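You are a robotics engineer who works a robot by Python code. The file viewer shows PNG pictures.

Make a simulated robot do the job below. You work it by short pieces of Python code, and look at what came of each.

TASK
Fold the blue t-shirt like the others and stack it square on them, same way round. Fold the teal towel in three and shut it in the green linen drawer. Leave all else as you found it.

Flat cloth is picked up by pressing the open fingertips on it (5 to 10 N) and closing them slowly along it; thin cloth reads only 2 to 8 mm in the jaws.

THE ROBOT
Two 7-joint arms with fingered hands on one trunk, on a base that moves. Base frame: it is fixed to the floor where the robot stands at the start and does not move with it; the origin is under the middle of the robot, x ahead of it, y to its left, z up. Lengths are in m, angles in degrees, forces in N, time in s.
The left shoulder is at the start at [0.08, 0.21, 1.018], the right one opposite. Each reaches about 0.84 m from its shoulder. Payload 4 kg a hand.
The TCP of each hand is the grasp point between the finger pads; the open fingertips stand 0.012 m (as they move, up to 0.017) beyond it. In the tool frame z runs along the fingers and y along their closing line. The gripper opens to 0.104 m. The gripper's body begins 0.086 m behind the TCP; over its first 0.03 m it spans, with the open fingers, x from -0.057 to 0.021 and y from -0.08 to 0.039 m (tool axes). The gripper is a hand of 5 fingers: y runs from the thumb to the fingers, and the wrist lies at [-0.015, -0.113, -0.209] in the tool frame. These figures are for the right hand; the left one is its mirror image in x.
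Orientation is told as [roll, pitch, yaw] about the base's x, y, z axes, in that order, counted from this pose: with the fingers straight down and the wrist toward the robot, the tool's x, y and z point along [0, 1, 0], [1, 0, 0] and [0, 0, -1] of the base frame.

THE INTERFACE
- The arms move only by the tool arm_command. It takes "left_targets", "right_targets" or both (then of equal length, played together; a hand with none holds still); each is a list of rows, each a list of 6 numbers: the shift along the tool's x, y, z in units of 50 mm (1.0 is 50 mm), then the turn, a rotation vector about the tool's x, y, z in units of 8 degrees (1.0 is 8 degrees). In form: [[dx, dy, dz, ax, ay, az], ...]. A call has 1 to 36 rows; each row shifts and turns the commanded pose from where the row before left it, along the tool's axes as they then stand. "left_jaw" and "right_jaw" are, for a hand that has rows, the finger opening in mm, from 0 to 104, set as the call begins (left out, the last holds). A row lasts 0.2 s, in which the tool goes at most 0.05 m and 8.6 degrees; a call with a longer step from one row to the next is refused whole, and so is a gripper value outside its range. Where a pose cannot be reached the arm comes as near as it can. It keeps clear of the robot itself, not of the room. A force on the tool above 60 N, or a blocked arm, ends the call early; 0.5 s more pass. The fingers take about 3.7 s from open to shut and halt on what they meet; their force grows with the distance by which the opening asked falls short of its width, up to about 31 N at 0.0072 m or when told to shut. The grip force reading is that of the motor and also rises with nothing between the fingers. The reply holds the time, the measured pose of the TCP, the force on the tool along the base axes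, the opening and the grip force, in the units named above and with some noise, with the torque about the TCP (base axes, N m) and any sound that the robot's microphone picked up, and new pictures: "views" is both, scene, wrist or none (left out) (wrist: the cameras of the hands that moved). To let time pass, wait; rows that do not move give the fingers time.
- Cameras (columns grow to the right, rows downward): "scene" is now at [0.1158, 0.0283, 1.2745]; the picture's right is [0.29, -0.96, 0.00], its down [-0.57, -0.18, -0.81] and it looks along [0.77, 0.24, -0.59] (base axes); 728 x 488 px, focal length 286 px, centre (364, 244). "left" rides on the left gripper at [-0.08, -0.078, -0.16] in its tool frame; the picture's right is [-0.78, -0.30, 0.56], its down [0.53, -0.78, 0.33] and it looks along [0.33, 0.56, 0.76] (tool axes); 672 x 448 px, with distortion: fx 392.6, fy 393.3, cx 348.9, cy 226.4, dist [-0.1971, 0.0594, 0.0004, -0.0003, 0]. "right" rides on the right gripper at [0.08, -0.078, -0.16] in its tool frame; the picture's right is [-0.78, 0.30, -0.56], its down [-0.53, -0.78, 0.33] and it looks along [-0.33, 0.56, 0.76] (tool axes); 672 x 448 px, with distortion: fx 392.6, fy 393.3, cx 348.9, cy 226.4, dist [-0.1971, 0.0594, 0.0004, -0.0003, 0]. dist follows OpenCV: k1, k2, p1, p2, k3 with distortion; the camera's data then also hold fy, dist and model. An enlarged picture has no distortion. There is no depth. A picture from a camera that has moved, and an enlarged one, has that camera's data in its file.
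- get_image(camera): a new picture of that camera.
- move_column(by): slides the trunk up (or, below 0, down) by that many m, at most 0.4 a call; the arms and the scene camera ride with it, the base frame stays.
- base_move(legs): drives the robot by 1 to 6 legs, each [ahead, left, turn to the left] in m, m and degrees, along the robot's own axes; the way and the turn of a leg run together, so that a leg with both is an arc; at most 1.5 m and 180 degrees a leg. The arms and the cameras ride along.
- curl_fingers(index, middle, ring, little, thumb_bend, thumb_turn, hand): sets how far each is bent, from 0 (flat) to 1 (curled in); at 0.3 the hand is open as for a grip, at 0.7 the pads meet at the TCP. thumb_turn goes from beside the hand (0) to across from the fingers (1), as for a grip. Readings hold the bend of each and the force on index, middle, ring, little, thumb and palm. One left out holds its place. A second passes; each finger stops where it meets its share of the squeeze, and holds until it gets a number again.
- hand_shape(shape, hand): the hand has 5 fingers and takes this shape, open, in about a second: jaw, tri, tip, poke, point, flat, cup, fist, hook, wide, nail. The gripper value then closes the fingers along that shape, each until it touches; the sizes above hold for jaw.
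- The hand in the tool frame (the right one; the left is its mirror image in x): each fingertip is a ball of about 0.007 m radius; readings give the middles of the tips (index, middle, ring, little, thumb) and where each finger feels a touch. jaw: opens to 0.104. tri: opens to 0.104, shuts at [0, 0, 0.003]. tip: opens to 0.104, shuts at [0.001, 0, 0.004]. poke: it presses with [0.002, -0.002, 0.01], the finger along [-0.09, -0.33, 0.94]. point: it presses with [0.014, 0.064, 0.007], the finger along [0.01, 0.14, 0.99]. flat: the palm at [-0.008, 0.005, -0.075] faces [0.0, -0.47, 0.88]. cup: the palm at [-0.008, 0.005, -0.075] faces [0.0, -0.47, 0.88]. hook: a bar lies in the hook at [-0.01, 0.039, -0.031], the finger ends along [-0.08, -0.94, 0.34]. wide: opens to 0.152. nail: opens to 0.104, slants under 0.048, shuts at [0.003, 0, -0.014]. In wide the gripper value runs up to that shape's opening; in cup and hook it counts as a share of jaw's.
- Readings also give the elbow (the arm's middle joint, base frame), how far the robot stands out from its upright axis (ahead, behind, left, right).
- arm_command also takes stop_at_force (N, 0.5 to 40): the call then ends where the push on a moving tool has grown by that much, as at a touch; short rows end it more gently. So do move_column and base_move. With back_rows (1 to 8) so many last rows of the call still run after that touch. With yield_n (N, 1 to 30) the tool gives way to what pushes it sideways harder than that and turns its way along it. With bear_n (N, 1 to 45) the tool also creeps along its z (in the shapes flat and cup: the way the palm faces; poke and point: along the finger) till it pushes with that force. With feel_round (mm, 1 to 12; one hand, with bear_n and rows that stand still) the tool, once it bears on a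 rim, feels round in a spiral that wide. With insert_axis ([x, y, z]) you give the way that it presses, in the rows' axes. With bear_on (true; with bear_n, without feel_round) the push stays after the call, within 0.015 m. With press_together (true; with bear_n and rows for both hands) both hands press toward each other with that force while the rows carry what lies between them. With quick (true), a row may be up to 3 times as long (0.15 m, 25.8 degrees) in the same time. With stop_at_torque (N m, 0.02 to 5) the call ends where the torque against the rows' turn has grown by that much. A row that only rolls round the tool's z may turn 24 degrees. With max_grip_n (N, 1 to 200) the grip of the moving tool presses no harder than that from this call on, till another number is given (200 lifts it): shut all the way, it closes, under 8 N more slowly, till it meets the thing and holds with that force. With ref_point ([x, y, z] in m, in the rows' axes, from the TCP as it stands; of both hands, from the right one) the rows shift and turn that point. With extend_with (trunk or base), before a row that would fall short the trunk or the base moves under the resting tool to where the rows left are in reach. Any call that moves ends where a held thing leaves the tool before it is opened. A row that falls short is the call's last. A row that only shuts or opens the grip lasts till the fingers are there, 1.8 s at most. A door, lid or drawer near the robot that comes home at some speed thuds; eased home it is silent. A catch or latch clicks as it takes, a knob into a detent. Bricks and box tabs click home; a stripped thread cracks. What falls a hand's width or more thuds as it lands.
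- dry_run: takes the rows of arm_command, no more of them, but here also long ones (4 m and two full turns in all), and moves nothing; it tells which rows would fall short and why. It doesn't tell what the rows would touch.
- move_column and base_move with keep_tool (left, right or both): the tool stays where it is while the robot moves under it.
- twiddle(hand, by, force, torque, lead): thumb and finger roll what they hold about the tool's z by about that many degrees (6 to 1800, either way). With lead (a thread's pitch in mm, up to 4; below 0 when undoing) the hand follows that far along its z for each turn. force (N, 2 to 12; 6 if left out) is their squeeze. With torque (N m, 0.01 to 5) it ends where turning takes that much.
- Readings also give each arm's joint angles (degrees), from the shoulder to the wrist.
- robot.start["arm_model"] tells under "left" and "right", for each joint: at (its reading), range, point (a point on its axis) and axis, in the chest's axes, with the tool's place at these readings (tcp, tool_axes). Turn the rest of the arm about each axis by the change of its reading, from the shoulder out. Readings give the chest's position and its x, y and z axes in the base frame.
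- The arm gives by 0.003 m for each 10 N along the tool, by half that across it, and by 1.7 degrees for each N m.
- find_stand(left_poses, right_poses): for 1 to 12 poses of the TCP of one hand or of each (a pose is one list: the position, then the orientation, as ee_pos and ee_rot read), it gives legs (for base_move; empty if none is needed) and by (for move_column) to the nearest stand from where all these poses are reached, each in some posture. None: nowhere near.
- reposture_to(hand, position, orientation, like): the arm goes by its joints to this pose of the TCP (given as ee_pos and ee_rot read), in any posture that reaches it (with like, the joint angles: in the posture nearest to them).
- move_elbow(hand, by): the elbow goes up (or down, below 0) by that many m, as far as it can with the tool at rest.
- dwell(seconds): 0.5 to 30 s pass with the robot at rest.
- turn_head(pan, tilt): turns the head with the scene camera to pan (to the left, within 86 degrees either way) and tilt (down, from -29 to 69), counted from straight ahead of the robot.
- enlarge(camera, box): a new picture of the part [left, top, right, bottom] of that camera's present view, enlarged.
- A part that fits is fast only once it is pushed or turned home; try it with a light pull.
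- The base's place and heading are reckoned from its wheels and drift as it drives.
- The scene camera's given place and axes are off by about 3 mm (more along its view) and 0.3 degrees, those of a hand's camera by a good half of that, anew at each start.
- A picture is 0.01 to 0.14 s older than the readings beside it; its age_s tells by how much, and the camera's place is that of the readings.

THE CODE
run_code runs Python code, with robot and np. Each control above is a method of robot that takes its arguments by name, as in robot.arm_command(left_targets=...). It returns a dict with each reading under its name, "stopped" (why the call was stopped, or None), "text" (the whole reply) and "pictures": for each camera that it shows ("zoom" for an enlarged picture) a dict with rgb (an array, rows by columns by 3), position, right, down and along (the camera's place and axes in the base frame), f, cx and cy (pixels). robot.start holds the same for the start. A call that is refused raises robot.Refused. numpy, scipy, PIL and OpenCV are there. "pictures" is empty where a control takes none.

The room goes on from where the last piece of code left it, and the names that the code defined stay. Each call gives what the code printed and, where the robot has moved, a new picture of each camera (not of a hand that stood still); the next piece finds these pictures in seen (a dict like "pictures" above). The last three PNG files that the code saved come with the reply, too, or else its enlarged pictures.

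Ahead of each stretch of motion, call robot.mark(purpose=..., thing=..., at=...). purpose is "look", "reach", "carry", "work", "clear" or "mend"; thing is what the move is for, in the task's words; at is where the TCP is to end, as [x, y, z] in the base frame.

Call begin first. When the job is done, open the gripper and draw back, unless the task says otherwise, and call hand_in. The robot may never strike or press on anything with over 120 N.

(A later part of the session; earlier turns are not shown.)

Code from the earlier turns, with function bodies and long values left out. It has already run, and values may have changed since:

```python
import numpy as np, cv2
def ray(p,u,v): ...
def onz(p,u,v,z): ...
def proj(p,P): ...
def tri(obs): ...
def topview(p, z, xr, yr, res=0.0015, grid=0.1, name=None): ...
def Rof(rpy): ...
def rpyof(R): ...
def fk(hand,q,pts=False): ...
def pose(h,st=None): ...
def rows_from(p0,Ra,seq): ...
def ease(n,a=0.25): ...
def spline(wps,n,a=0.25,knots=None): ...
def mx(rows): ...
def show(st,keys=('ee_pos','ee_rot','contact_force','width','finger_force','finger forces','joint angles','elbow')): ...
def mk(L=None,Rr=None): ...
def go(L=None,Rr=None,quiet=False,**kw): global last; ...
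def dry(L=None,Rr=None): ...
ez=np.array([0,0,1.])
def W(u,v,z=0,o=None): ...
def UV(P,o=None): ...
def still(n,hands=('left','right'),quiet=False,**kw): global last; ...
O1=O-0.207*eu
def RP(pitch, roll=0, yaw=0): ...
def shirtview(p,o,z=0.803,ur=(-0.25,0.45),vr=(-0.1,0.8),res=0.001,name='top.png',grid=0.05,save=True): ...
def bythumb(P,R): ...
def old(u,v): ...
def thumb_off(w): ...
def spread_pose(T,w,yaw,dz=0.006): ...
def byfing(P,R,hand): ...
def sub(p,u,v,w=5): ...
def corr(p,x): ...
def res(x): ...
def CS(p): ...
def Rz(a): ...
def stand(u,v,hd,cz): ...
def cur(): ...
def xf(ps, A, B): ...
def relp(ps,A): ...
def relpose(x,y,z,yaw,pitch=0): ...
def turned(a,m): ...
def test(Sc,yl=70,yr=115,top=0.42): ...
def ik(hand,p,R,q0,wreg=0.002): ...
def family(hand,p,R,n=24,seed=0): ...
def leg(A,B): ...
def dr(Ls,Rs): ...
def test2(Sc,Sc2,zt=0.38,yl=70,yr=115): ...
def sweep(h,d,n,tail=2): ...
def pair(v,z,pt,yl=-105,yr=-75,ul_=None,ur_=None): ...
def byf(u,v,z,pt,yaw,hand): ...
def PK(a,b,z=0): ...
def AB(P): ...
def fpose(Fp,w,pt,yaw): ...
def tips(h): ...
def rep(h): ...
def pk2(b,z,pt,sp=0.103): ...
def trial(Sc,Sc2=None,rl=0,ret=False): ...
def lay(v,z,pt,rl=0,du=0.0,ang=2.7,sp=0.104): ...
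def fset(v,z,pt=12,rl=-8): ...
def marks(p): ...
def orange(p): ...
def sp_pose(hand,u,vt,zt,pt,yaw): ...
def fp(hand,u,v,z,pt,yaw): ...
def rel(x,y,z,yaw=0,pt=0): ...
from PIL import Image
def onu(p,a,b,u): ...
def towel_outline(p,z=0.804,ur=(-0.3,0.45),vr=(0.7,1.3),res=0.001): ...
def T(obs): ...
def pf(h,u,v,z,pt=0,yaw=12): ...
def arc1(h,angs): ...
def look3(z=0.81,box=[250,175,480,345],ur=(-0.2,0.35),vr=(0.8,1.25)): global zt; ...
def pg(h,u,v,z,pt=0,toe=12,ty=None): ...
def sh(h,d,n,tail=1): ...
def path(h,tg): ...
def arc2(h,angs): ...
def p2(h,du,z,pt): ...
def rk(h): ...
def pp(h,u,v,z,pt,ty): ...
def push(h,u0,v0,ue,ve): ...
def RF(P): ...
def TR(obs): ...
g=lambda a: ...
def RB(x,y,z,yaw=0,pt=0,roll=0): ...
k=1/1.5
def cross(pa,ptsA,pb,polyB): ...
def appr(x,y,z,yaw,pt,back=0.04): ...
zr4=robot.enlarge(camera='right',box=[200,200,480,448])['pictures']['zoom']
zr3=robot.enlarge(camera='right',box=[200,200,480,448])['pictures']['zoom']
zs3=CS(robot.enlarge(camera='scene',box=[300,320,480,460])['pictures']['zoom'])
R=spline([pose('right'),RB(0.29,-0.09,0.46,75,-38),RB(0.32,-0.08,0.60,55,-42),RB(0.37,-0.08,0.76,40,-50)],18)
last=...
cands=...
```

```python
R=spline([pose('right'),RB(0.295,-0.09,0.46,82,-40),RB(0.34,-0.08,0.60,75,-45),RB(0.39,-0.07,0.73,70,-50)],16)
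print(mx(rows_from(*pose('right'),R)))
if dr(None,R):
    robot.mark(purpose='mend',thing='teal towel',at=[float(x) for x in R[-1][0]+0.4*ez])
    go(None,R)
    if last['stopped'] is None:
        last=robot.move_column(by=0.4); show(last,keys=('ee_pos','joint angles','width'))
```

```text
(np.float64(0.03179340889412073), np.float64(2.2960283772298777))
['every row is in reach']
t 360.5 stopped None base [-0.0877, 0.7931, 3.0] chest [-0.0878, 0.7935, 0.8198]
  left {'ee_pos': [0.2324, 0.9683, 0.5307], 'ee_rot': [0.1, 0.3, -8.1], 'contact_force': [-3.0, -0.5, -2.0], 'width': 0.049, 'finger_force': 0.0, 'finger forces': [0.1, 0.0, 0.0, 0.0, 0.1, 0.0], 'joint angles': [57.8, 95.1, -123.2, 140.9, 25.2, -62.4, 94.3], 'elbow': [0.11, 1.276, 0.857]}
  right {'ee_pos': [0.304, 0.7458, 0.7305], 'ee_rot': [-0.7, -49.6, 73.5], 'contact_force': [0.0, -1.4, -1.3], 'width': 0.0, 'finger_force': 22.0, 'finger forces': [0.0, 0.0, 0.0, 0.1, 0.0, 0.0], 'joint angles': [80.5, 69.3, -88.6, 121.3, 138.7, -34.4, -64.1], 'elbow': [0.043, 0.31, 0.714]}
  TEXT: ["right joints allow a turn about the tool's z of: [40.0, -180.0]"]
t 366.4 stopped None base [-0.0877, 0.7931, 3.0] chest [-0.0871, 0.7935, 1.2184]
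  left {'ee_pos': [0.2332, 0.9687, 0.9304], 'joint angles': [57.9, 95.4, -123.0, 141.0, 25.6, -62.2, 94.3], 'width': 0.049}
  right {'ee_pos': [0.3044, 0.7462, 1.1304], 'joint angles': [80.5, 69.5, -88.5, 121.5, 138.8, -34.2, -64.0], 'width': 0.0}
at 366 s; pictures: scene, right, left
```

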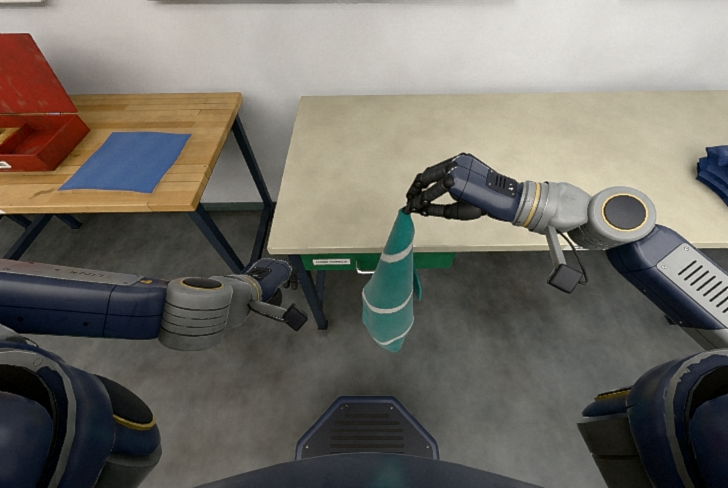

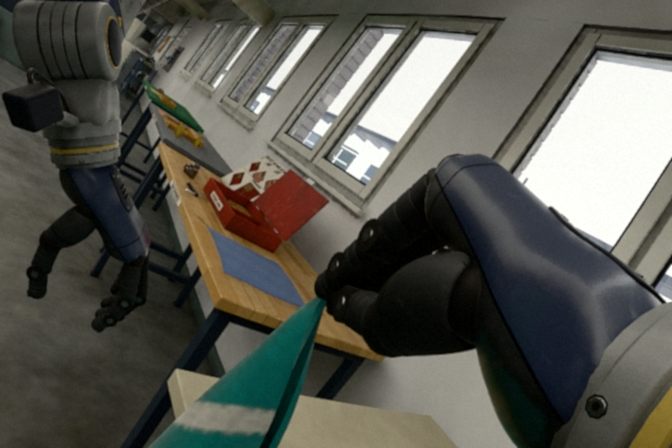

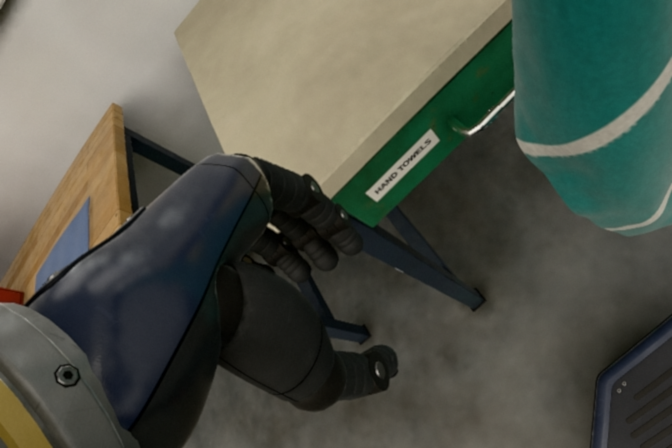

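```python
zs=CS(robot.enlarge(camera='scene',box=[290,195,500,360])['pictures']['zoom'])
zs2=CS(robot.enlarge(camera='scene',box=[355,245,455,325])['pictures']['zoom'])
zr=robot.enlarge(camera='right',box=[130,280,400,448])['pictures']['zoom']
Image.fromarray(g(zs['rgb'])).resize((1092,732),Image.LANCZOS).save('s.png'); Image.fromarray(g(zs2['rgb'])).save('h.png'); Image.fromarray(g(zr['rgb'])).save('z.png')
```

```text
at 371 s; pictures: s.png, h.png, z.png
```

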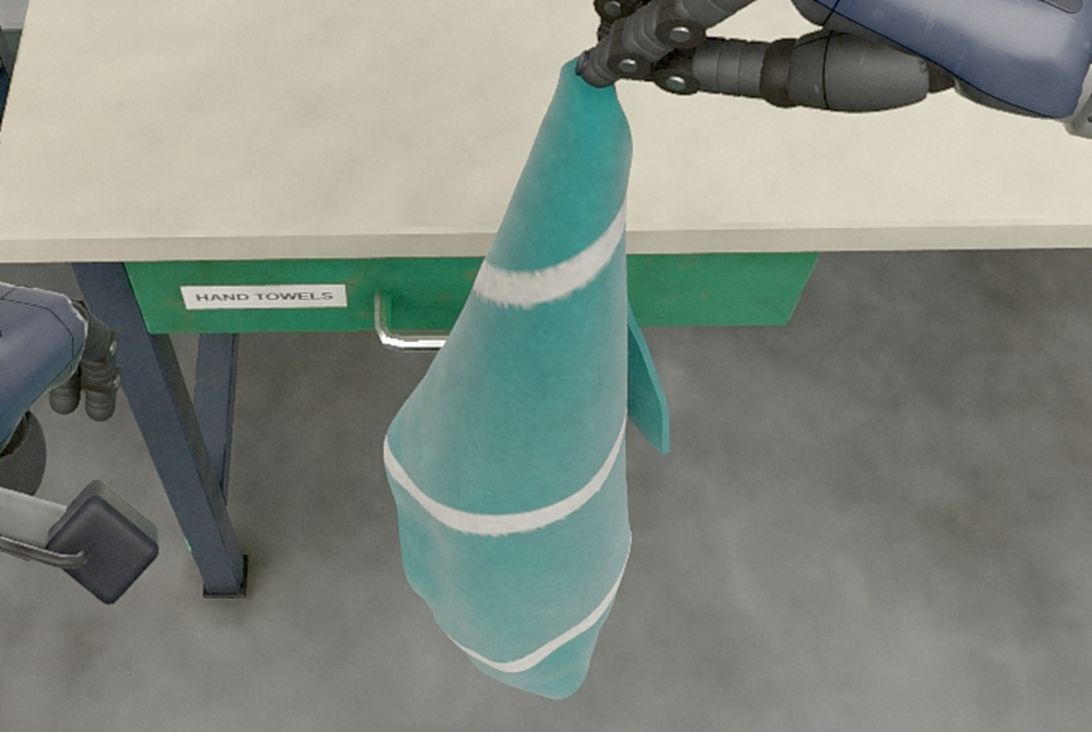

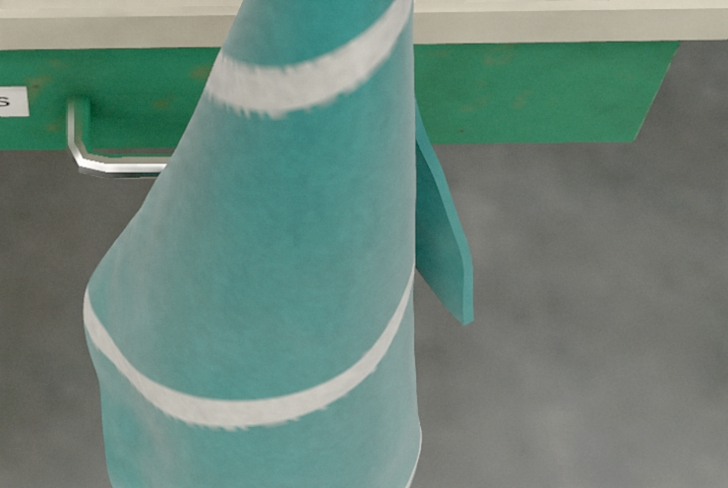

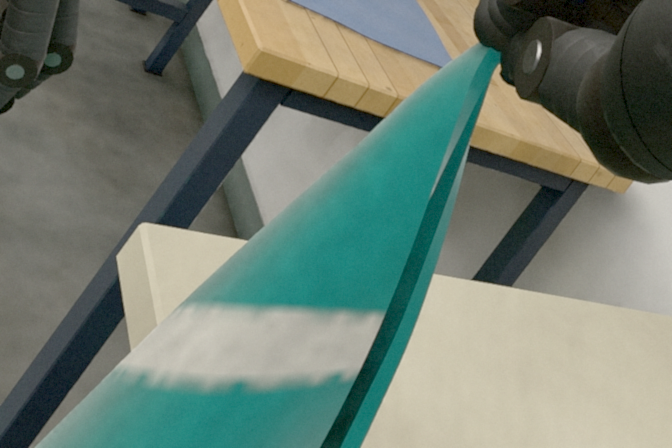

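```python
o,d=ray(zs2,468,322); Cp=pose('right')[0]
for r in (0.27,0.285,0.30):
    b=(o-Cp)@d/np.linalg.norm(d); dn=d/np.linalg.norm(d); t=-b+np.sqrt(b*b-((o-Cp)@(o-Cp)-r*r)); print(r,RF(o+dn*t))
print(RF(Cp))
def turnpath(x,y,z,yaw,pt,n=30):
    c=RF(Cp); wp=[pose('right')]
    for f in (0.25,0.5,0.75,1.0):
        wp.append(RB(c[0]+(x-c[0])*f,c[1]+(y-c[1])*f,c[2]+(z-c[2])*min(1,1.3*f),70+(yaw-70)*f,-50+(pt+50)*min(1,1.6*f)))
    return spline(wp,n,a=0.12)
for tg in [(0.38,-0.15,1.05,230,-10),(0.38,-0.15,0.95,230,-10),(0.38,-0.15,0.88,230,-10),(0.38,-0.15,0.95,210,0),(0.38,-0.25,0.92,220,0),(0.38,-0.1,1.05,200,5),(0.38,-0.1,0.95,230,10)]:
    print(tg); o_=robot.dry_run(**mk(None,turnpath(*tg))); print('   ',[l[:260] for l in o_['text'].split('\n') if 'fingertips' not in l])
```

```text
0.27 [ 0.361 -0.122  0.868]
0.285 [ 0.368 -0.125  0.852]
0.3 [ 0.375 -0.128  0.837]
[ 0.389 -0.067  1.13 ]
(0.38, -0.15, 1.05, 230, -10)
    ["right hand would fall short: row 26, 27, 28, 29 (row 26: the arm would meet the robot's body; short by 0.002 m and 4.0 degrees; another posture of the arm reaches the last pose; with extend_with the robot looks for a place from which the rows are in reach)"]
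(0.38, -0.15, 0.95, 230, -10)
    ['every row is in reach']
(0.38, -0.15, 0.88, 230, -10)
    ['every row is in reach']
(0.38, -0.15, 0.95, 210, 0)
    ['every row is in reach']
(0.38, -0.25, 0.92, 220, 0)
    ['every row is in reach']
(0.38, -0.1, 1.05, 200, 5)
    ['every row is in reach']
(0.38, -0.1, 0.95, 230, 10)
    ['every row is in reach']
at 372 s; pictures: scene
```

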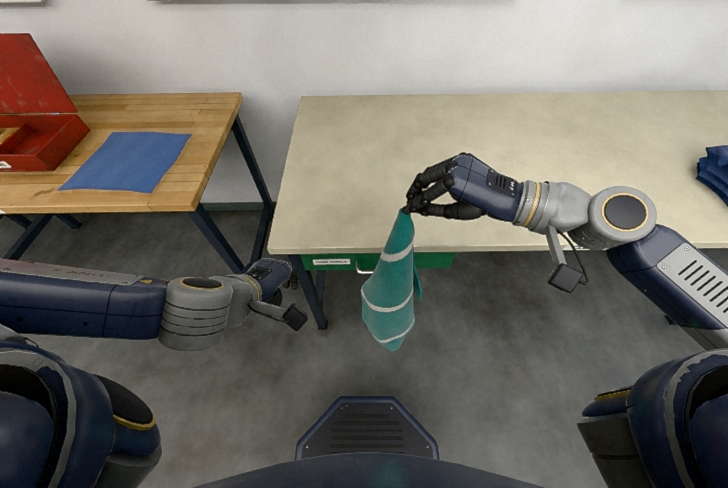

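```python
robot.mark(purpose='mend',thing='teal towel',at=[float(x) for x in RB(0.36,-0.13,1.16)[0]])
last=robot.move_column(by=0.2,keep_tool='right'); show(last,keys=('ee_pos','ee_rot','joint angles','width'))
Cp=pose('right')[0]
for tg in [(0.36,-0.13,1.16,245,-8),(0.36,-0.13,1.16,235,-8),(0.37,-0.14,1.14,230,-5)]:
    R=turnpath(*tg,n=30); print(tg,mx(rows_from(*pose('right'),R)))
    if dr(None,R): break
else: R=None
if R is not None:
    go(None,R)
```

```text
t 375.6 stopped None base [-0.0877, 0.7931, 3.0] chest [-0.0869, 0.7938, 1.4171]
  left {'ee_pos': [0.233, 0.9688, 1.1304], 'ee_rot': [0.1, 0.3, -8.0], 'joint angles': [58.0, 95.7, -122.7, 141.2, 26.0, -62.3, 94.3], 'width': 0.049}
  right {'ee_pos': [0.304, 0.7466, 1.1302], 'ee_rot': [-0.8, -49.7, 73.5], 'joint angles': [92.9, 43.2, -114.6, 101.5, 131.6, -46.7, -98.0], 'width': 0.0}
(0.36, -0.13, 1.16, 245, -8) (np.float64(0.003227458129351446), np.float64(6.7419383685791905))
['every row is in reach']
t 382.4 stopped None base [-0.0877, 0.7931, 3.0] chest [-0.0859, 0.7948, 1.419]
  left {'ee_pos': [0.2332, 0.9695, 1.1304], 'ee_rot': [0.0, 0.3, -8.0], 'contact_force': [-0.7, 1.4, -1.7], 'width': 0.049, 'finger_force': 0.0, 'finger forces': [0.0, 0.0, 0.0, 0.1, 0.0, 0.0], 'joint angles': [57.9, 95.3, -123.2, 141.2, 25.2, -62.5, 94.4], 'elbow': [0.11, 1.276, 1.457]}
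  right {'ee_pos': [0.2788, 0.6822, 1.1608], 'ee_rot': [-0.2, -8.2, -111.8], 'contact_force': [2.2, -0.7, -0.2], 'width': 0.0, 'finger_force': 2.7, 'finger forces': [0.1, 0.0, 0.1, 0.0, 0.0, 0.0], 'joint angles': [7.6, 99.9, -114.5, 90.4, 110.6, -109.9, -167.3], 'elbow': [0.293, 0.546, 1.479]}
  TEXT: ["right joints allow a turn about the tool's z of: [110.0, -10.0]"]
at 382 s; pictures: scene, right, left
```

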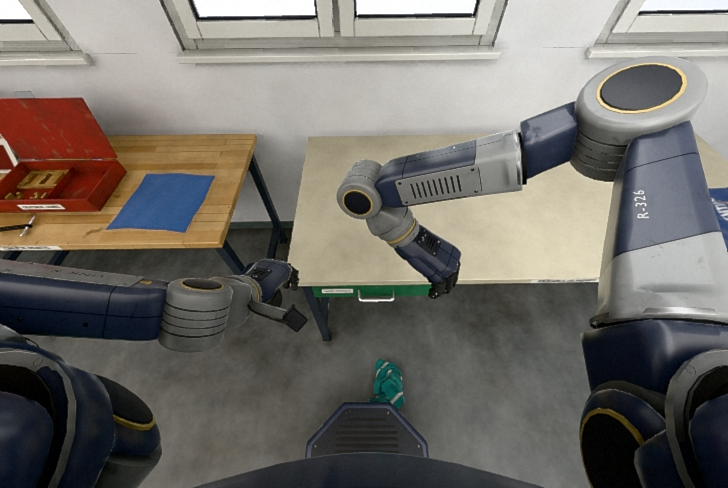

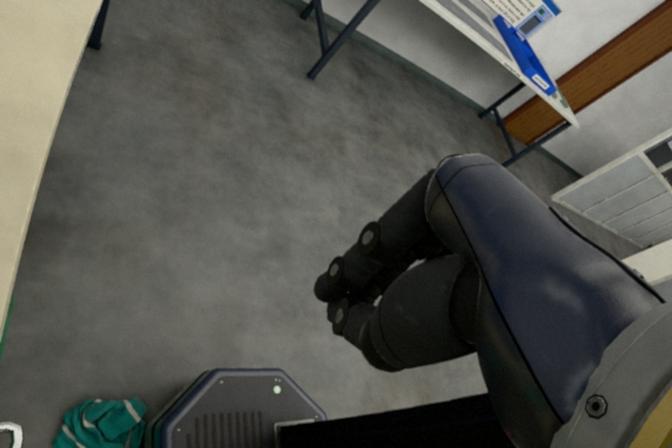

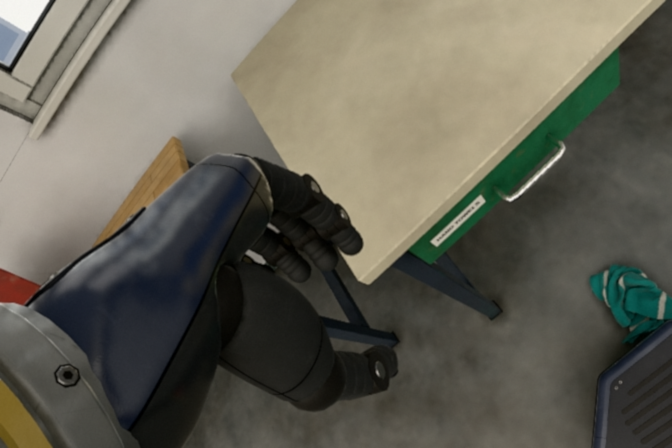

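```python
print(last['right_bend'],last['right_fingertips'])
zs=CS(robot.enlarge(camera='scene',box=[340,345,440,415])['pictures']['zoom'])
zl=robot.enlarge(camera='left',box=[572,255,672,355])['pictures']['zoom']
zr=robot.enlarge(camera='right',box=[40,375,170,448])['pictures']['zoom']
Image.fromarray(g(zs['rgb'])).resize((1092,732),Image.LANCZOS).save('s.png'); Image.fromarray(g(zl['rgb'])).save('h.png'); Image.fromarray(g(zr['rgb'])).save('z.png')
for a in [(380,360),(403,408),(374,400),(403,375)]: print(RF(onz(CS(seen['scene']),*a,0.02)))
```

```text
[0.7, 0.71, 0.71, 0.71, 0.68, 1.0] [[0.0081, 0.0021, 0.0037], [-0.0107, 0.0028, 0.004], [-0.0287, 0.0029, 0.0006], [-0.0425, 0.0052, -0.0119], [-0.0021, -0.0046, 0.0006]]
[ 0.469 -0.073  0.02 ]
[ 0.242 -0.18   0.02 ]
[ 0.278 -0.036  0.02 ]
[ 0.394 -0.191  0.02 ]
at 382 s; pictures: s.png, h.png, z.png
```

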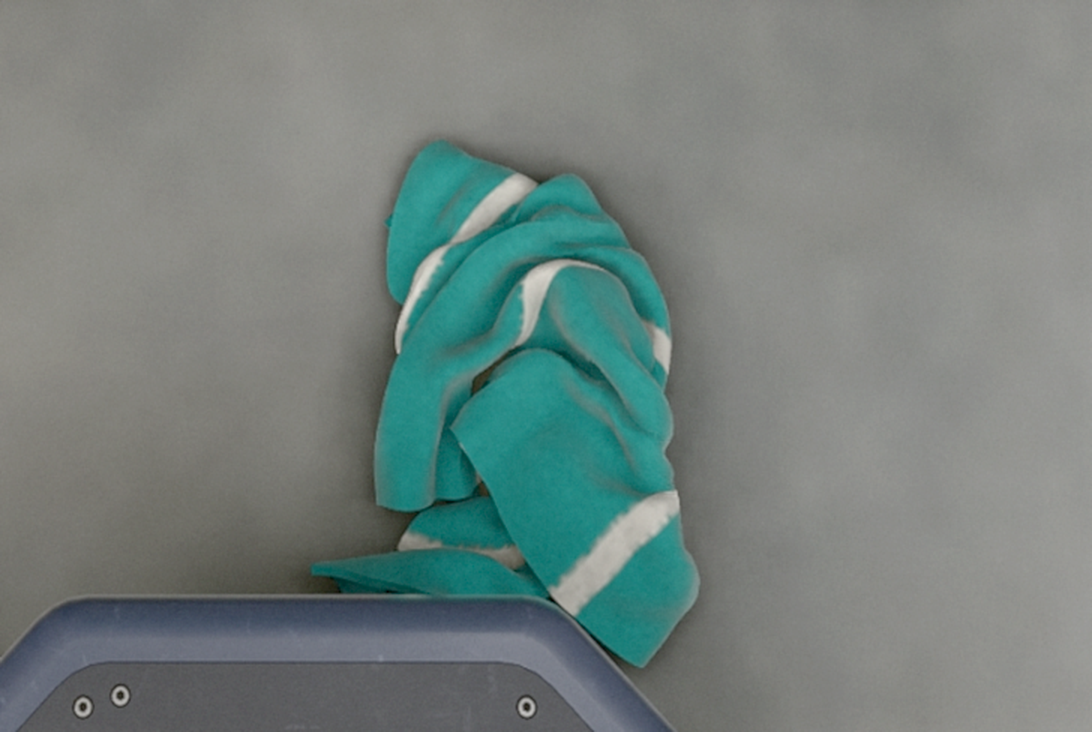

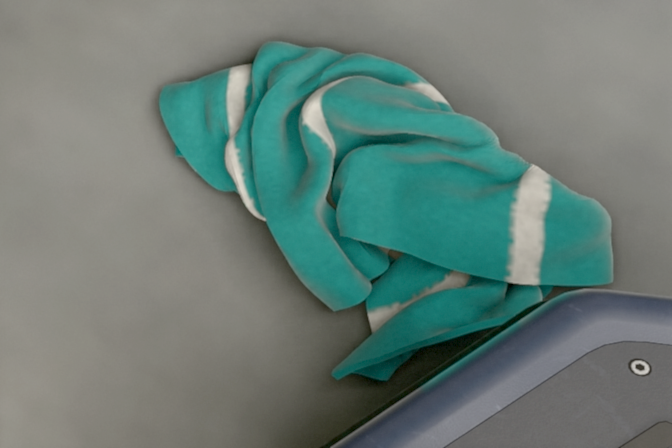

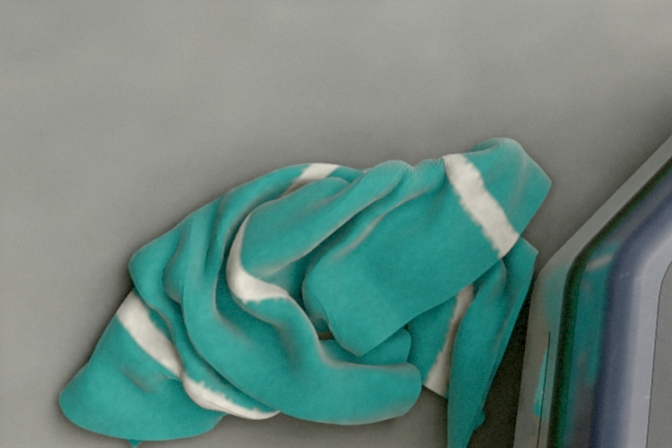

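```python
robot.mark(purpose='mend',thing='teal towel',at=[float(x) for x in RB(0.36-0.17,-0.22-0.07,0.36)[0]])
last=robot.base_move(legs=[[-0.17,-0.07,0]]); show(last,keys=('ee_pos',))
c=RF(pose('right')[0])
wp=[pose('right')]+[RB(c[0]+(0.38-c[0])*f,c[1]+(-0.21-c[1])*f,c[2]+(1.13-c[2])*f,245-230*f,-8*(1-f)) for f in (0.25,0.5,0.75,1)]
R=spline(wp,31,a=0.1); print(mx(rows_from(*pose('right'),R)))
if dr(None,R):
    go(None,R,right_jaw=40)
    last=robot.move_column(by=-0.4); last=robot.move_column(by=-0.36); show(last,keys=('ee_pos','joint angles'))
```

```text
t 383.8 stopped None base [-0.2581, 0.7116, 3.2] chest [-0.2601, 0.7106, 1.419]
  left {'ee_pos': [0.0613, 0.888, 1.1318]}
  right {'ee_pos': [0.1086, 0.6012, 1.161]}
(np.float64(0.0031028009825438715), np.float64(8.123639019360137))
['every row is in reach']
t 392.1 stopped None base [-0.258, 0.7117, 3.2] chest [-0.2543, 0.7128, 1.4189]
  left {'ee_pos': [0.0647, 0.8895, 1.1304], 'ee_rot': [0.1, 0.3, -7.7], 'contact_force': [-1.3, -0.4, -0.6], 'width': 0.049, 'finger_force': 0.1, 'finger forces': [0.0, 0.0, 0.1, 0.0, 0.0, 0.0], 'joint angles': [57.9, 95.3, -123.1, 141.0, 25.4, -62.3, 94.4], 'elbow': [-0.0601, 1.196, 1.458]}
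  right {'ee_pos': [0.1368, 0.5261, 1.1291], 'ee_rot': [-0.1, 0.0, 20.4], 'contact_force': [1.8, -0.9, -0.1], 'width': 0.041, 'finger_force': 0.0, 'finger forces': [0.0, 0.0, 0.0, 0.0, 0.0, 0.0], 'joint angles': [82.5, 73.8, -106.9, 130.2, 43.6, -58.0, 40.5], 'elbow': [-0.129, 0.22, 1.341]}
  TEXT: ["right joints allow a turn about the tool's z of: [60.0, -220.0]"]
t 402.0 stopped None base [-0.258, 0.7117, 3.2] chest [-0.2557, 0.7128, 0.6597]
  left {'ee_pos': [0.0646, 0.8894, 0.3712], 'joint angles': [57.8, 95.2, -122.9, 140.8, 25.6, -62.3, 94.1]}
  right {'ee_pos': [0.1359, 0.5271, 0.3697], 'joint angles': [82.1, 74.0, -107.0, 130.1, 43.5, -57.9, 40.9]}
at 402 s; pictures: scene, right, left
```

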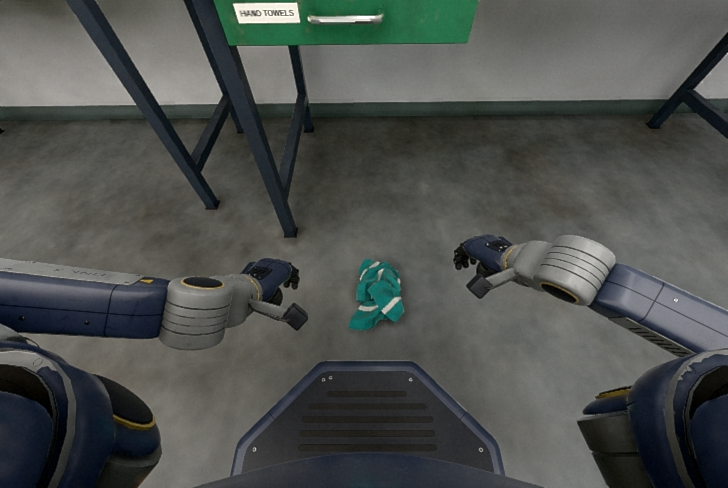

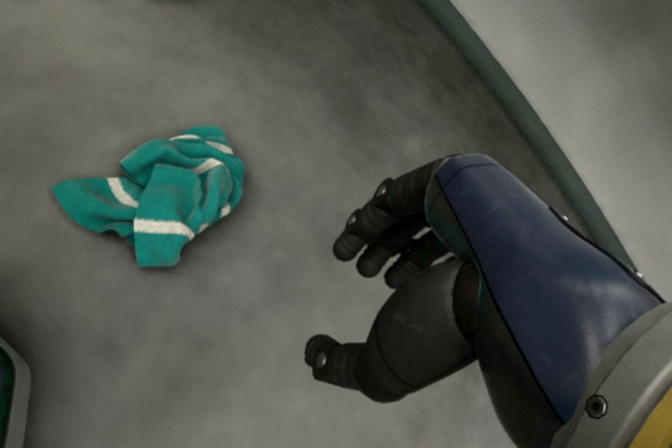

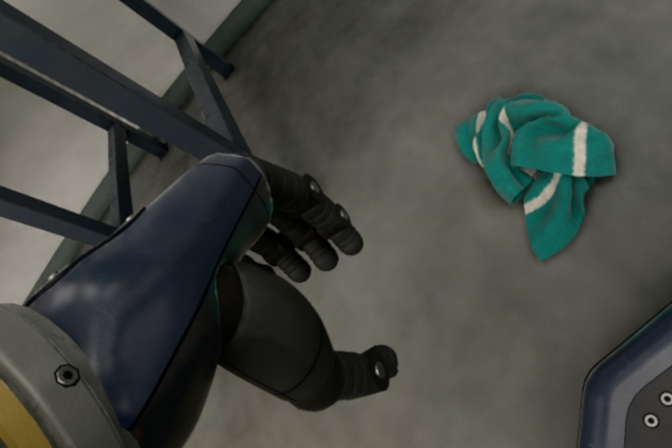

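```python
zs=CS(robot.enlarge(camera='scene',box=[315,252,440,336])['pictures']['zoom'])
zl=robot.enlarge(camera='left',box=[440,80,640,275])['pictures']['zoom']
zr=robot.enlarge(camera='right',box=[40,115,260,280])['pictures']['zoom']
up=lambda a:Image.fromarray(g(a)).resize((a.shape[1]*3//2,a.shape[0]*3//2),Image.LANCZOS)
up(zs['rgb']).save('s.png'); up(zl['rgb']).save('h.png'); up(zr['rgb']).save('z.png')
```

```text
at 402 s; pictures: s.png, h.png, z.png
```

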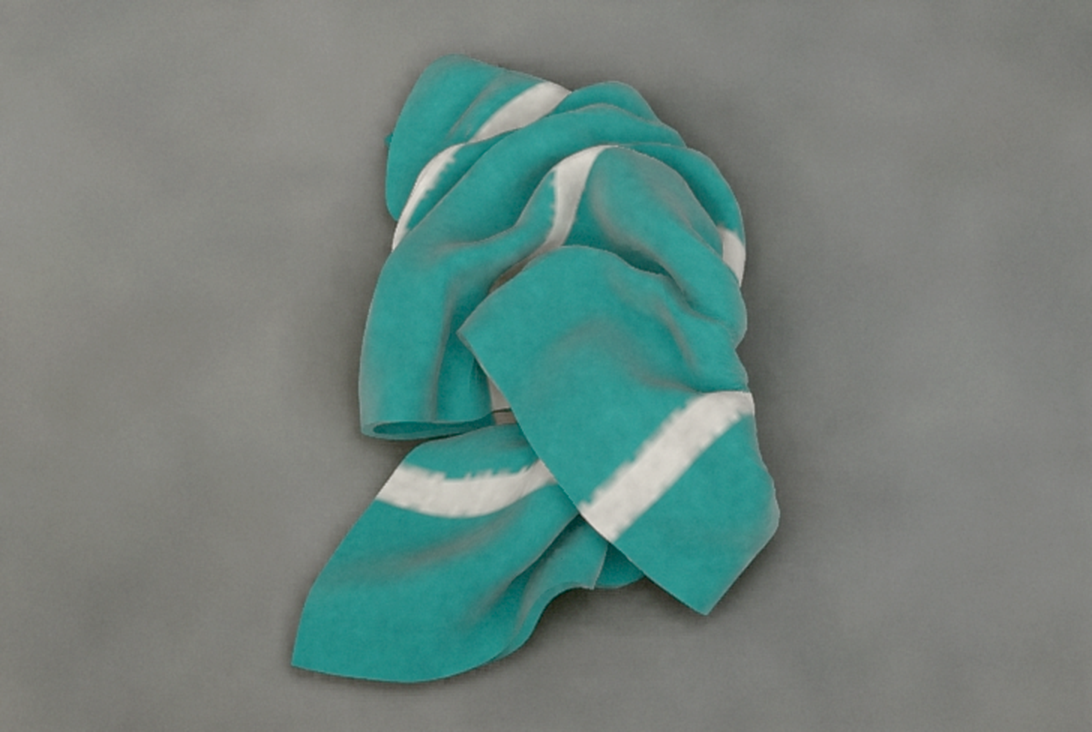

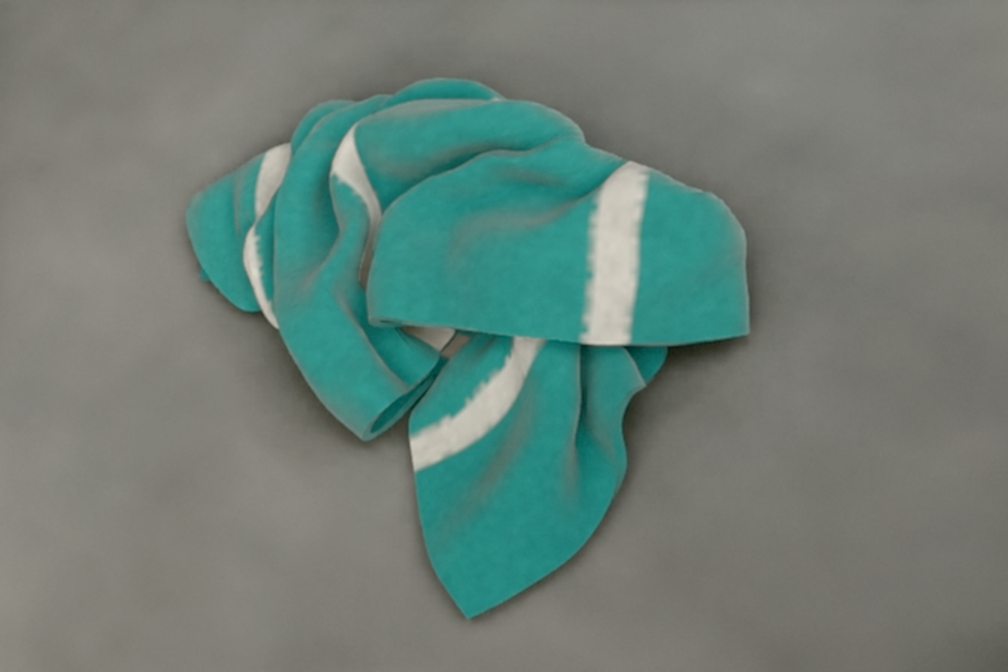

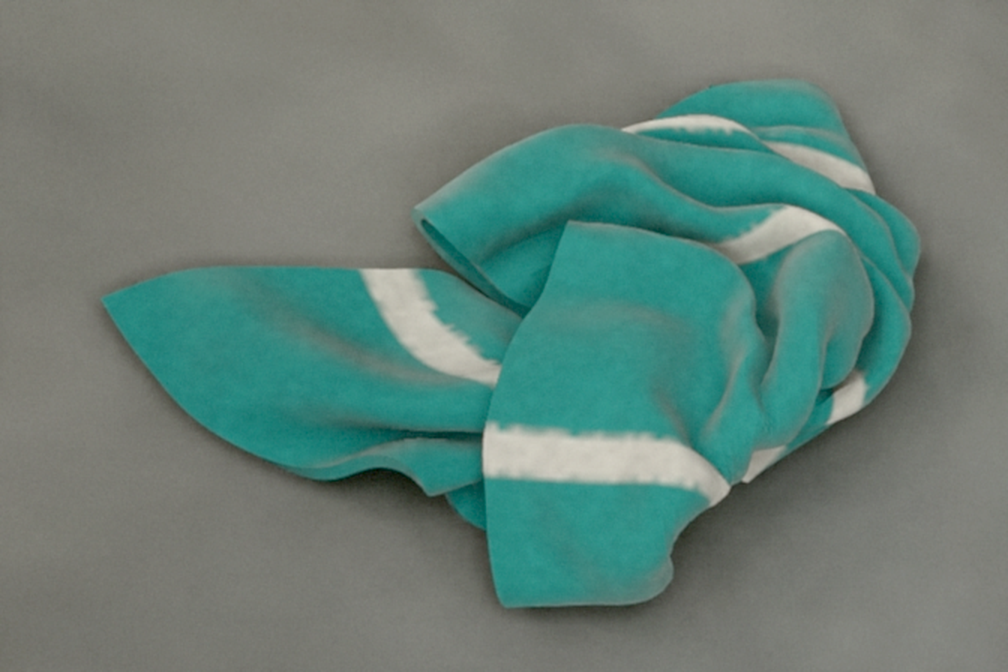

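```python
Q={}
for nm,(a,b,c) in dict(B=((292,664),(469,617),(103,299)),C=((707,613),(748,333),(504,606)),Bst=((375,498),(415,470),(360,269)),Cst=((612,542),(631,343),(484,477)),Cst2=((580,510),(583,341),(486,424)),kink=((595,587),(644,385),(429,496)),Cfold=((458,333),(370,318),(569,222))).items():
    Q[nm],r=TR([(zs,a[0]*k,a[1]*k),(zl,b[0]*k,b[1]*k),(zr,c[0]*k,c[1]*k)]); print(nm,Q[nm],r)
print('C short',cross(zr,np.array([(550,606),(600,605),(645,600),(670,580)])*k,zl,np.array([(748,333),(747,280),(745,240),(735,215),(715,195)])*k))
print('C long',cross(zr,np.array([(497,570),(490,530)])*k,zl,np.array([(748,333),(700,340),(631,343)])*k))
print('B short',cross(zr,np.array([(130,345),(165,392),(220,435),(280,465)])*k,zl,np.array([(469,617),(520,592),(575,555),(610,505),(626,460)])*k))
print('B long',cross(zr,np.array([(140,283),(190,269),(270,267)])*k,zl,np.array([(469,617),(440,580),(423,535),(415,470)])*k))
print('floor z check',T([(seen['left'],230,72),(CS(seen['scene']),212,205)]))
```

```text
B [0.397 0.059 0.006] [0.0008, 0.0003, 0.0008]
C [ 0.414 -0.09   0.01 ] [0.0012, 0.0005, 0.0008]
Bst [0.46  0.03  0.007] [0.0009, 0.0003, 0.0006]
Cst [ 0.432 -0.056  0.032] [0.0008, 0.0003, 0.0006]
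Cst2 [ 0.442 -0.044  0.04 ] [0.0015, 0.0006, 0.0009]
kink [ 0.419 -0.049  0.022] [0.0013, 0.0008, 0.0006]
Cfold [ 0.512 -0.001  0.04 ] [0.0013, 0.0008, 0.0005]
C short [([0.424, -0.099, 0.014], 0.0001), ([0.434, -0.11, 0.018], 0.0), ([0.445, -0.118, 0.02], 0.0), ([0.453, -0.118, 0.029], 0.0)]
C long [([0.42, -0.08, 0.015], 0.0), ([0.425, -0.069, 0.022], 0.0)]
B short [([0.394, 0.044, 0.003], 0.0), ([0.391, 0.025, 0.006], 0.0), ([0.4, 0.016, -0.027], 0.0), ([0.423, 0.018, -0.105], 0.0)]
B long [([0.408, 0.058, 0.008], 0.0), ([0.421, 0.054, 0.01], 0.0), ([0.44, 0.044, 0.007], 0.0)]
floor z check (array([-0.525,  1.117,  0.535]), [0.0767, 0.0767])
at 402 s; pictures: none, as the robot has not moved
```

```python
gl=(0.4095,0.0395,-56,0); gr=(0.429,-0.086,22,-6)
L=spline([pose('left'),RB(0.39,0.09,0.17,-42,0),RB(gl[0],gl[1]+0.004,0.07,gl[2],gl[3]),RB(gl[0],gl[1],0.03,gl[2],gl[3])],16,knots=[0,5,8,10])
R=spline([pose('right'),RB(0.42,-0.125,0.17,20,-3),RB(gr[0],gr[1]-0.003,0.08,gr[2],gr[3]),RB(gr[0],gr[1],0.042,gr[2],gr[3])],16,knots=[0,5,8,10])
print(mx(rows_from(*pose('left'),L)),mx(rows_from(*pose('right'),R)))
ok=dr(L+[RB(gl[0],gl[1],0.010,gl[2],gl[3])],R+[RB(gr[0],gr[1],0.010,gr[2],gr[3])])
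if ok:
    robot.mark(purpose='mend',thing='teal towel',at=[float(x) for x in R[-1][0]])
    go(L,R,left_jaw=28,right_jaw=26)
    for h in ('left','right'): print(RF(pose(h)[0]),[RF(t).tolist() for t in tips(h)])
    zl=robot.enlarge(camera='left',box=[220,200,520,430])['pictures']['zoom']; zr=robot.enlarge(camera='right',box=[180,200,480,430])['pictures']['zoom']
    Image.fromarray(np.hstack([g(zl['rgb']),g(zr['rgb'])])).save('z.png')
```

```text
(np.float64(0.035383454458613094), np.float64(4.936715273227793)) (np.float64(0.035343992166256506), np.float64(0.9538160149114664))
['every row is in reach']
t 406.2 stopped None base [-0.258, 0.7117, 3.2] chest [-0.2554, 0.7129, 0.6598]
  left {'ee_pos': [0.1484, 0.7746, 0.0288], 'ee_rot': [0.0, 0.1, -52.7], 'contact_force': [-0.8, 0.3, 0.7], 'width': 0.0274, 'finger_force': 0.0, 'finger forces': [0.0, 0.0, 0.1, 0.1, 0.1, 0.1], 'joint angles': [24.6, 48.0, -132.4, 56.9, -7.8, -4.4, 75.6], 'elbow': [0.009, 1.049, 0.469]}
  right {'ee_pos': [0.1746, 0.6502, 0.0423], 'ee_rot': [0.1, -5.6, 25.3], 'contact_force': [0.3, -2.2, 0.4], 'width': 0.0236, 'finger_force': 0.0, 'finger forces': [0.1, 0.0, 0.1, 0.0, 0.0, 0.0], 'joint angles': [66.8, 21.6, -117.4, 66.0, -13.9, -20.2, 48.2], 'elbow': [-0.128, 0.394, 0.384]}
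  TEXT: ["left joints allow a turn about the tool's z of: [70.0, -40.0]", "right joints allow a turn about the tool's z of: [10.0, -140.0]"]
[0.409 0.04  0.029] [[0.416, 0.019, 0.025], [0.43, 0.029, 0.024], [0.444, 0.038, 0.028], [0.458, 0.044, 0.041], [0.397, 0.059, 0.026]]
[ 0.428 -0.086  0.042] [[0.445, -0.073, 0.04], [0.452, -0.088, 0.04], [0.458, -0.103, 0.044], [0.465, -0.117, 0.056], [0.409, -0.094, 0.037]]
at 406 s; pictures: scene, right, left, z.png
```

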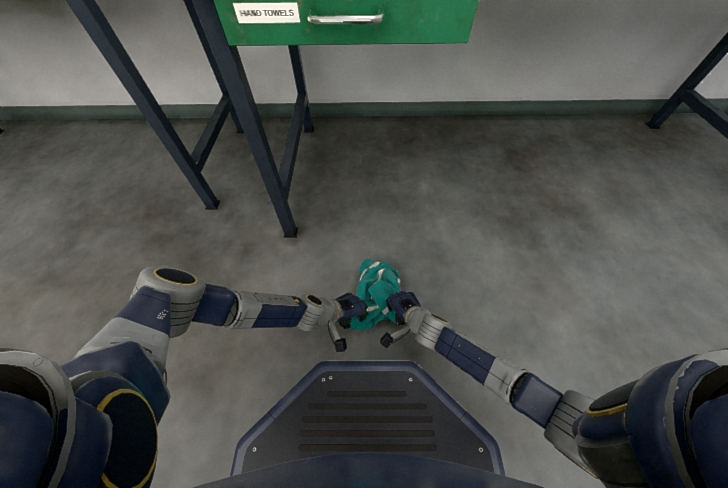

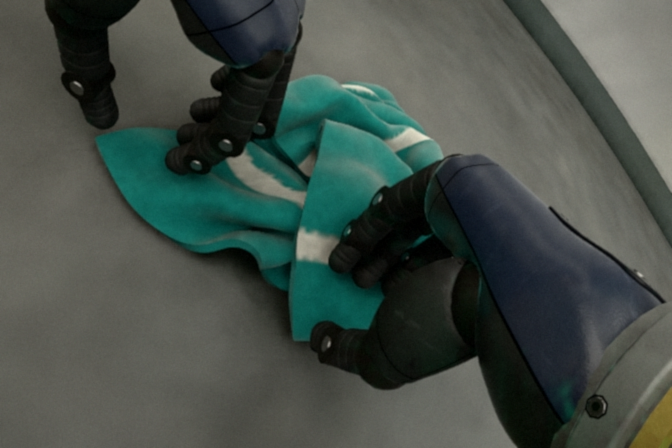

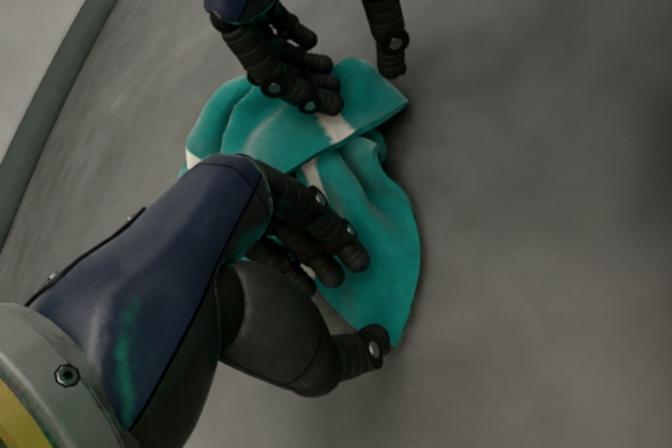

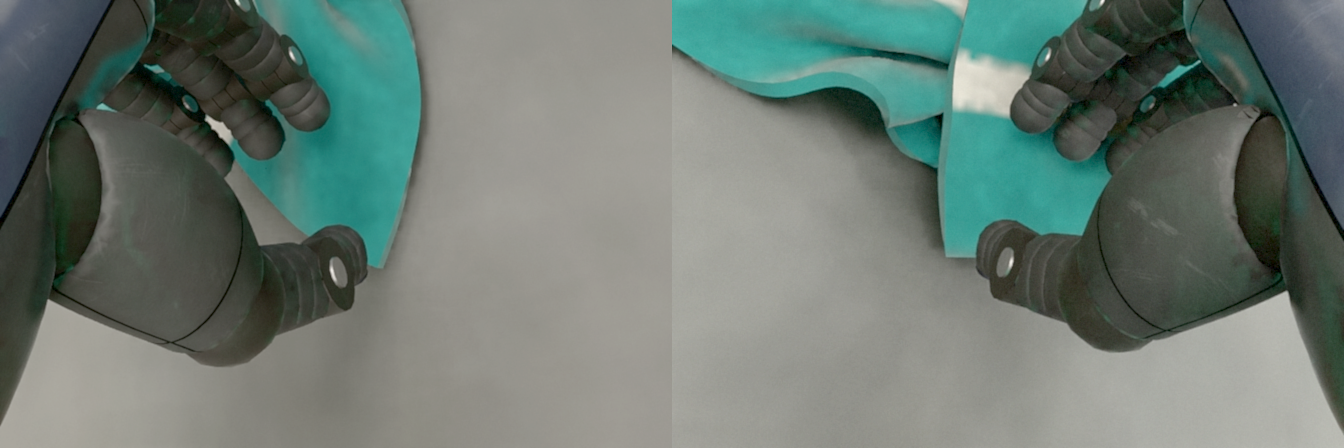

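```python
print(UV(np.r_[cur()[:2],0],O1),cur())
def liftpath():
    L=[RB(0.43,0.075,0.22,-50,-5),RB(0.47,0.105,0.42,-40,-15),RB(0.50,0.122,0.60,-32,-25)]
    R=[RB(0.44,-0.115,0.22,35,-8),RB(0.47,-0.12,0.42,50,-15),RB(0.50,-0.122,0.60,55,-25)]
    return L,R
L,R=liftpath()
L=spline([pose('left')]+L,18); R=spline([pose('right')]+R,18)
Lx=spline([L[-1],RB(0.63,0.125,0.52,-32,-25),RB(0.75,0.127,0.44,-32,-25)],8); Rx=spline([R[-1],RB(0.63,-0.125,0.52,55,-25),RB(0.75,-0.127,0.44,50,-25)],8)
Lf=spline([Lx[-1],RB(0.6,0.127,0.56,-35,-15),RB(0.47,0.127,0.44,-40,-5)],8); Rf=spline([Rx[-1],RB(0.6,-0.127,0.56,45,-15),RB(0.47,-0.127,0.44,40,-5)],8)
print(mx(rows_from(*pose('left'),L)))
dr(L+Lx+Lf,R+Rx+Rf)
```

```text
[-0.8957  0.9535] [-0.258   0.7117  3.2     0.6598]
(np.float64(0.04134550497637665), np.float64(2.881749471494871))
['every row is in reach']
at 406 s; pictures: scene
```

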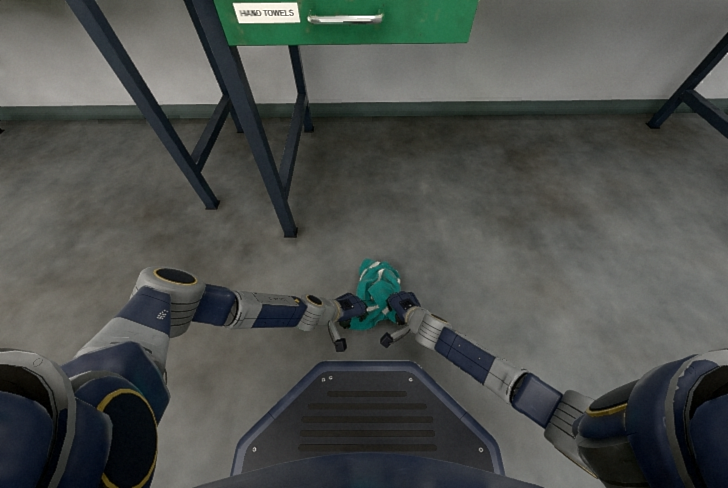

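```python
robot.mark(purpose='mend',thing='teal towel',at=[float(x) for x in RB(0.44,-0.105,0.2)[0]])
Lg=RB(0.4135,0.0345,0.018,-56,0); Rg=RB(0.436,-0.083,0.024,22,-6)
go(spline([pose('left'),Lg],3),spline([pose('right'),Rg],3),quiet=True)
still(6,bear_n=6.5)
still(7,bear_n=6.5,left_jaw=0,right_jaw=0,max_grip_n=14)
for h in ('left','right'): print(RF(pose(h)[0]),last[h+'_fingertips'],last[h+'_bend'])
L=spline([pose('left'),RB(0.418,0.05,0.09,-54,-2),RB(0.43,0.08,0.22,-50,-5)],8); R=spline([pose('right'),RB(0.437,-0.09,0.09,26,-6),RB(0.44,-0.112,0.22,35,-8)],8)
go(L,R)
for h in ('left','right'): print(RF(pose(h)[0]),last[h+'_fingertips'],last[h+'_bend'])
zs=CS(robot.enlarge(camera='scene',box=[270,220,470,354])['pictures']['zoom']); up(zs['rgb']).save('s.png')
```

```text
TEXT: ["left joints allow a turn about the tool's z of: [60.0, -40.0]", "right joints allow a turn about the tool's z of: [0.0, -110.0]"]
t 409.0 stopped None base [-0.258, 0.7117, 3.2] chest [-0.256, 0.7129, 0.6598]
  left {'ee_pos': [0.1531, 0.7686, 0.0141], 'ee_rot': [-0.1, -0.1, -52.8], 'contact_force': [-2.7, 0.8, 6.7], 'width': 0.0285, 'finger_force': 0.1, 'finger forces': [0.0, 0.0, 0.1, 0.0, 0.1, 0.1], 'joint angles': [22.0, 44.8, -129.1, 50.9, -8.7, -1.8, 74.6], 'elbow': [0.003, 1.035, 0.456]}
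  right {'ee_pos': [0.1827, 0.6536, 0.0206], 'ee_rot': [-0.1, -6.2, 25.3], 'contact_force': [0.0, -2.1, 4.2], 'width': 0.0255, 'finger_force': 0.1, 'finger forces': [0.1, 0.0, 0.0, 0.0, 0.1, 0.1], 'joint angles': [60.0, 17.7, -107.3, 58.0, -17.4, -15.2, 47.2], 'elbow': [-0.128, 0.416, 0.376]}
t 412.0 stopped None base [-0.258, 0.7117, 3.2] chest [-0.2562, 0.713, 0.6598]
  left {'ee_pos': [0.1545, 0.7684, 0.014], 'ee_rot': [0.2, -0.3, -52.7], 'contact_force': [0.6, -0.2, 4.4], 'width': 0.0, 'finger_force': 14.2, 'finger forces': [0.0, 0.0, 0.1, 0.0, 0.0, 0.0], 'joint angles': [22.1, 44.5, -128.6, 50.7, -9.0, -1.8, 74.2], 'elbow': [0.002, 1.035, 0.455]}
  right {'ee_pos': [0.184, 0.6542, 0.0207], 'ee_rot': [-0.1, -6.3, 25.4], 'contact_force': [2.0, -2.1, 7.3], 'width': 0.0004, 'finger_force': 13.5, 'finger forces': [0.0, 0.0, 0.1, 0.1, 0.1, 0.0], 'joint angles': [59.4, 17.6, -106.6, 57.8, -17.4, -15.0, 47.1], 'elbow': [-0.127, 0.417, 0.376]}
[0.415 0.034 0.014] [[-0.0043, -0.0007, 0.0027], [0.0105, 0.0032, 0.0039], [0.0279, -0.0006, -0.0004], [0.0427, 0.0024, -0.0116], [0.0006, -0.0092, 0.0019]] [0.71, 0.71, 0.72, 0.72, 0.67, 1.0]
[ 0.438 -0.082  0.021] [[0.0058, 0.0105, 0.0045], [-0.012, 0.0075, 0.0051], [-0.0286, 0.0039, 0.0012], [-0.0424, 0.0035, -0.0121], [0.0012, -0.0076, 0.0031]] [0.67, 0.68, 0.71, 0.71, 0.7, 1.0]
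t 414.0 stopped stopped in row 8 (left hand): the held thing left the tool; the commanded pose is now the measured one base [-0.258, 0.7117, 3.2] chest [-0.2552, 0.7129, 0.6599]
  left {'ee_pos': [0.1662, 0.8162, 0.2171], 'ee_rot': [0.1, -4.7, -46.9], 'contact_force': [-1.0, -0.8, -1.9], 'width': 0.0, 'finger_force': 14.1, 'finger forces': [0.0, 0.1, 0.0, 0.0, 0.0, 0.0], 'joint angles': [38.7, 79.1, -136.6, 97.0, 3.4, -16.0, 79.9], 'elbow': [0.023, 1.136, 0.617]}
  right {'ee_pos': [0.1859, 0.6238, 0.2173], 'ee_rot': [0.2, -7.8, 38.0], 'contact_force': [0.4, -1.7, -2.7], 'width': 0.0, 'finger_force': 14.0, 'finger forces': [0.0, 0.0, 0.0, 0.0, 0.0, 0.1], 'joint angles': [63.3, 57.9, -124.5, 100.5, 17.3, -28.8, 43.7], 'elbow': [-0.049, 0.274, 0.51]}
  TEXT: ["left joints allow a turn about the tool's z of: [310.0, -160.0]", "right joints allow a turn about the tool's z of: [130.0, -310.0]", 'stopped in row 8 (left hand): the held thing left the tool; the commanded pose is now the measured one']
[0.429 0.081 0.217] [[-0.0089, -0.0008, 0.0029], [0.011, 0.0003, 0.0031], [0.0279, -0.0006, -0.0004], [0.0427, 0.0024, -0.0116], [0.0013, -0.0047, 0.0008]] [0.71, 0.72, 0.72, 0.72, 0.69, 1.0]
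[ 0.438 -0.113  0.217] [[0.0058, 0.0105, 0.0045], [-0.012, 0.0075, 0.0051], [-0.0269, 0.0026, -0.0004], [-0.0424, 0.0035, -0.0121], [0.0024, -0.0072, 0.0028]] [0.68, 0.69, 0.71, 0.71, 0.7, 1.0]
at 414 s; pictures: scene, right, left, s.png
```

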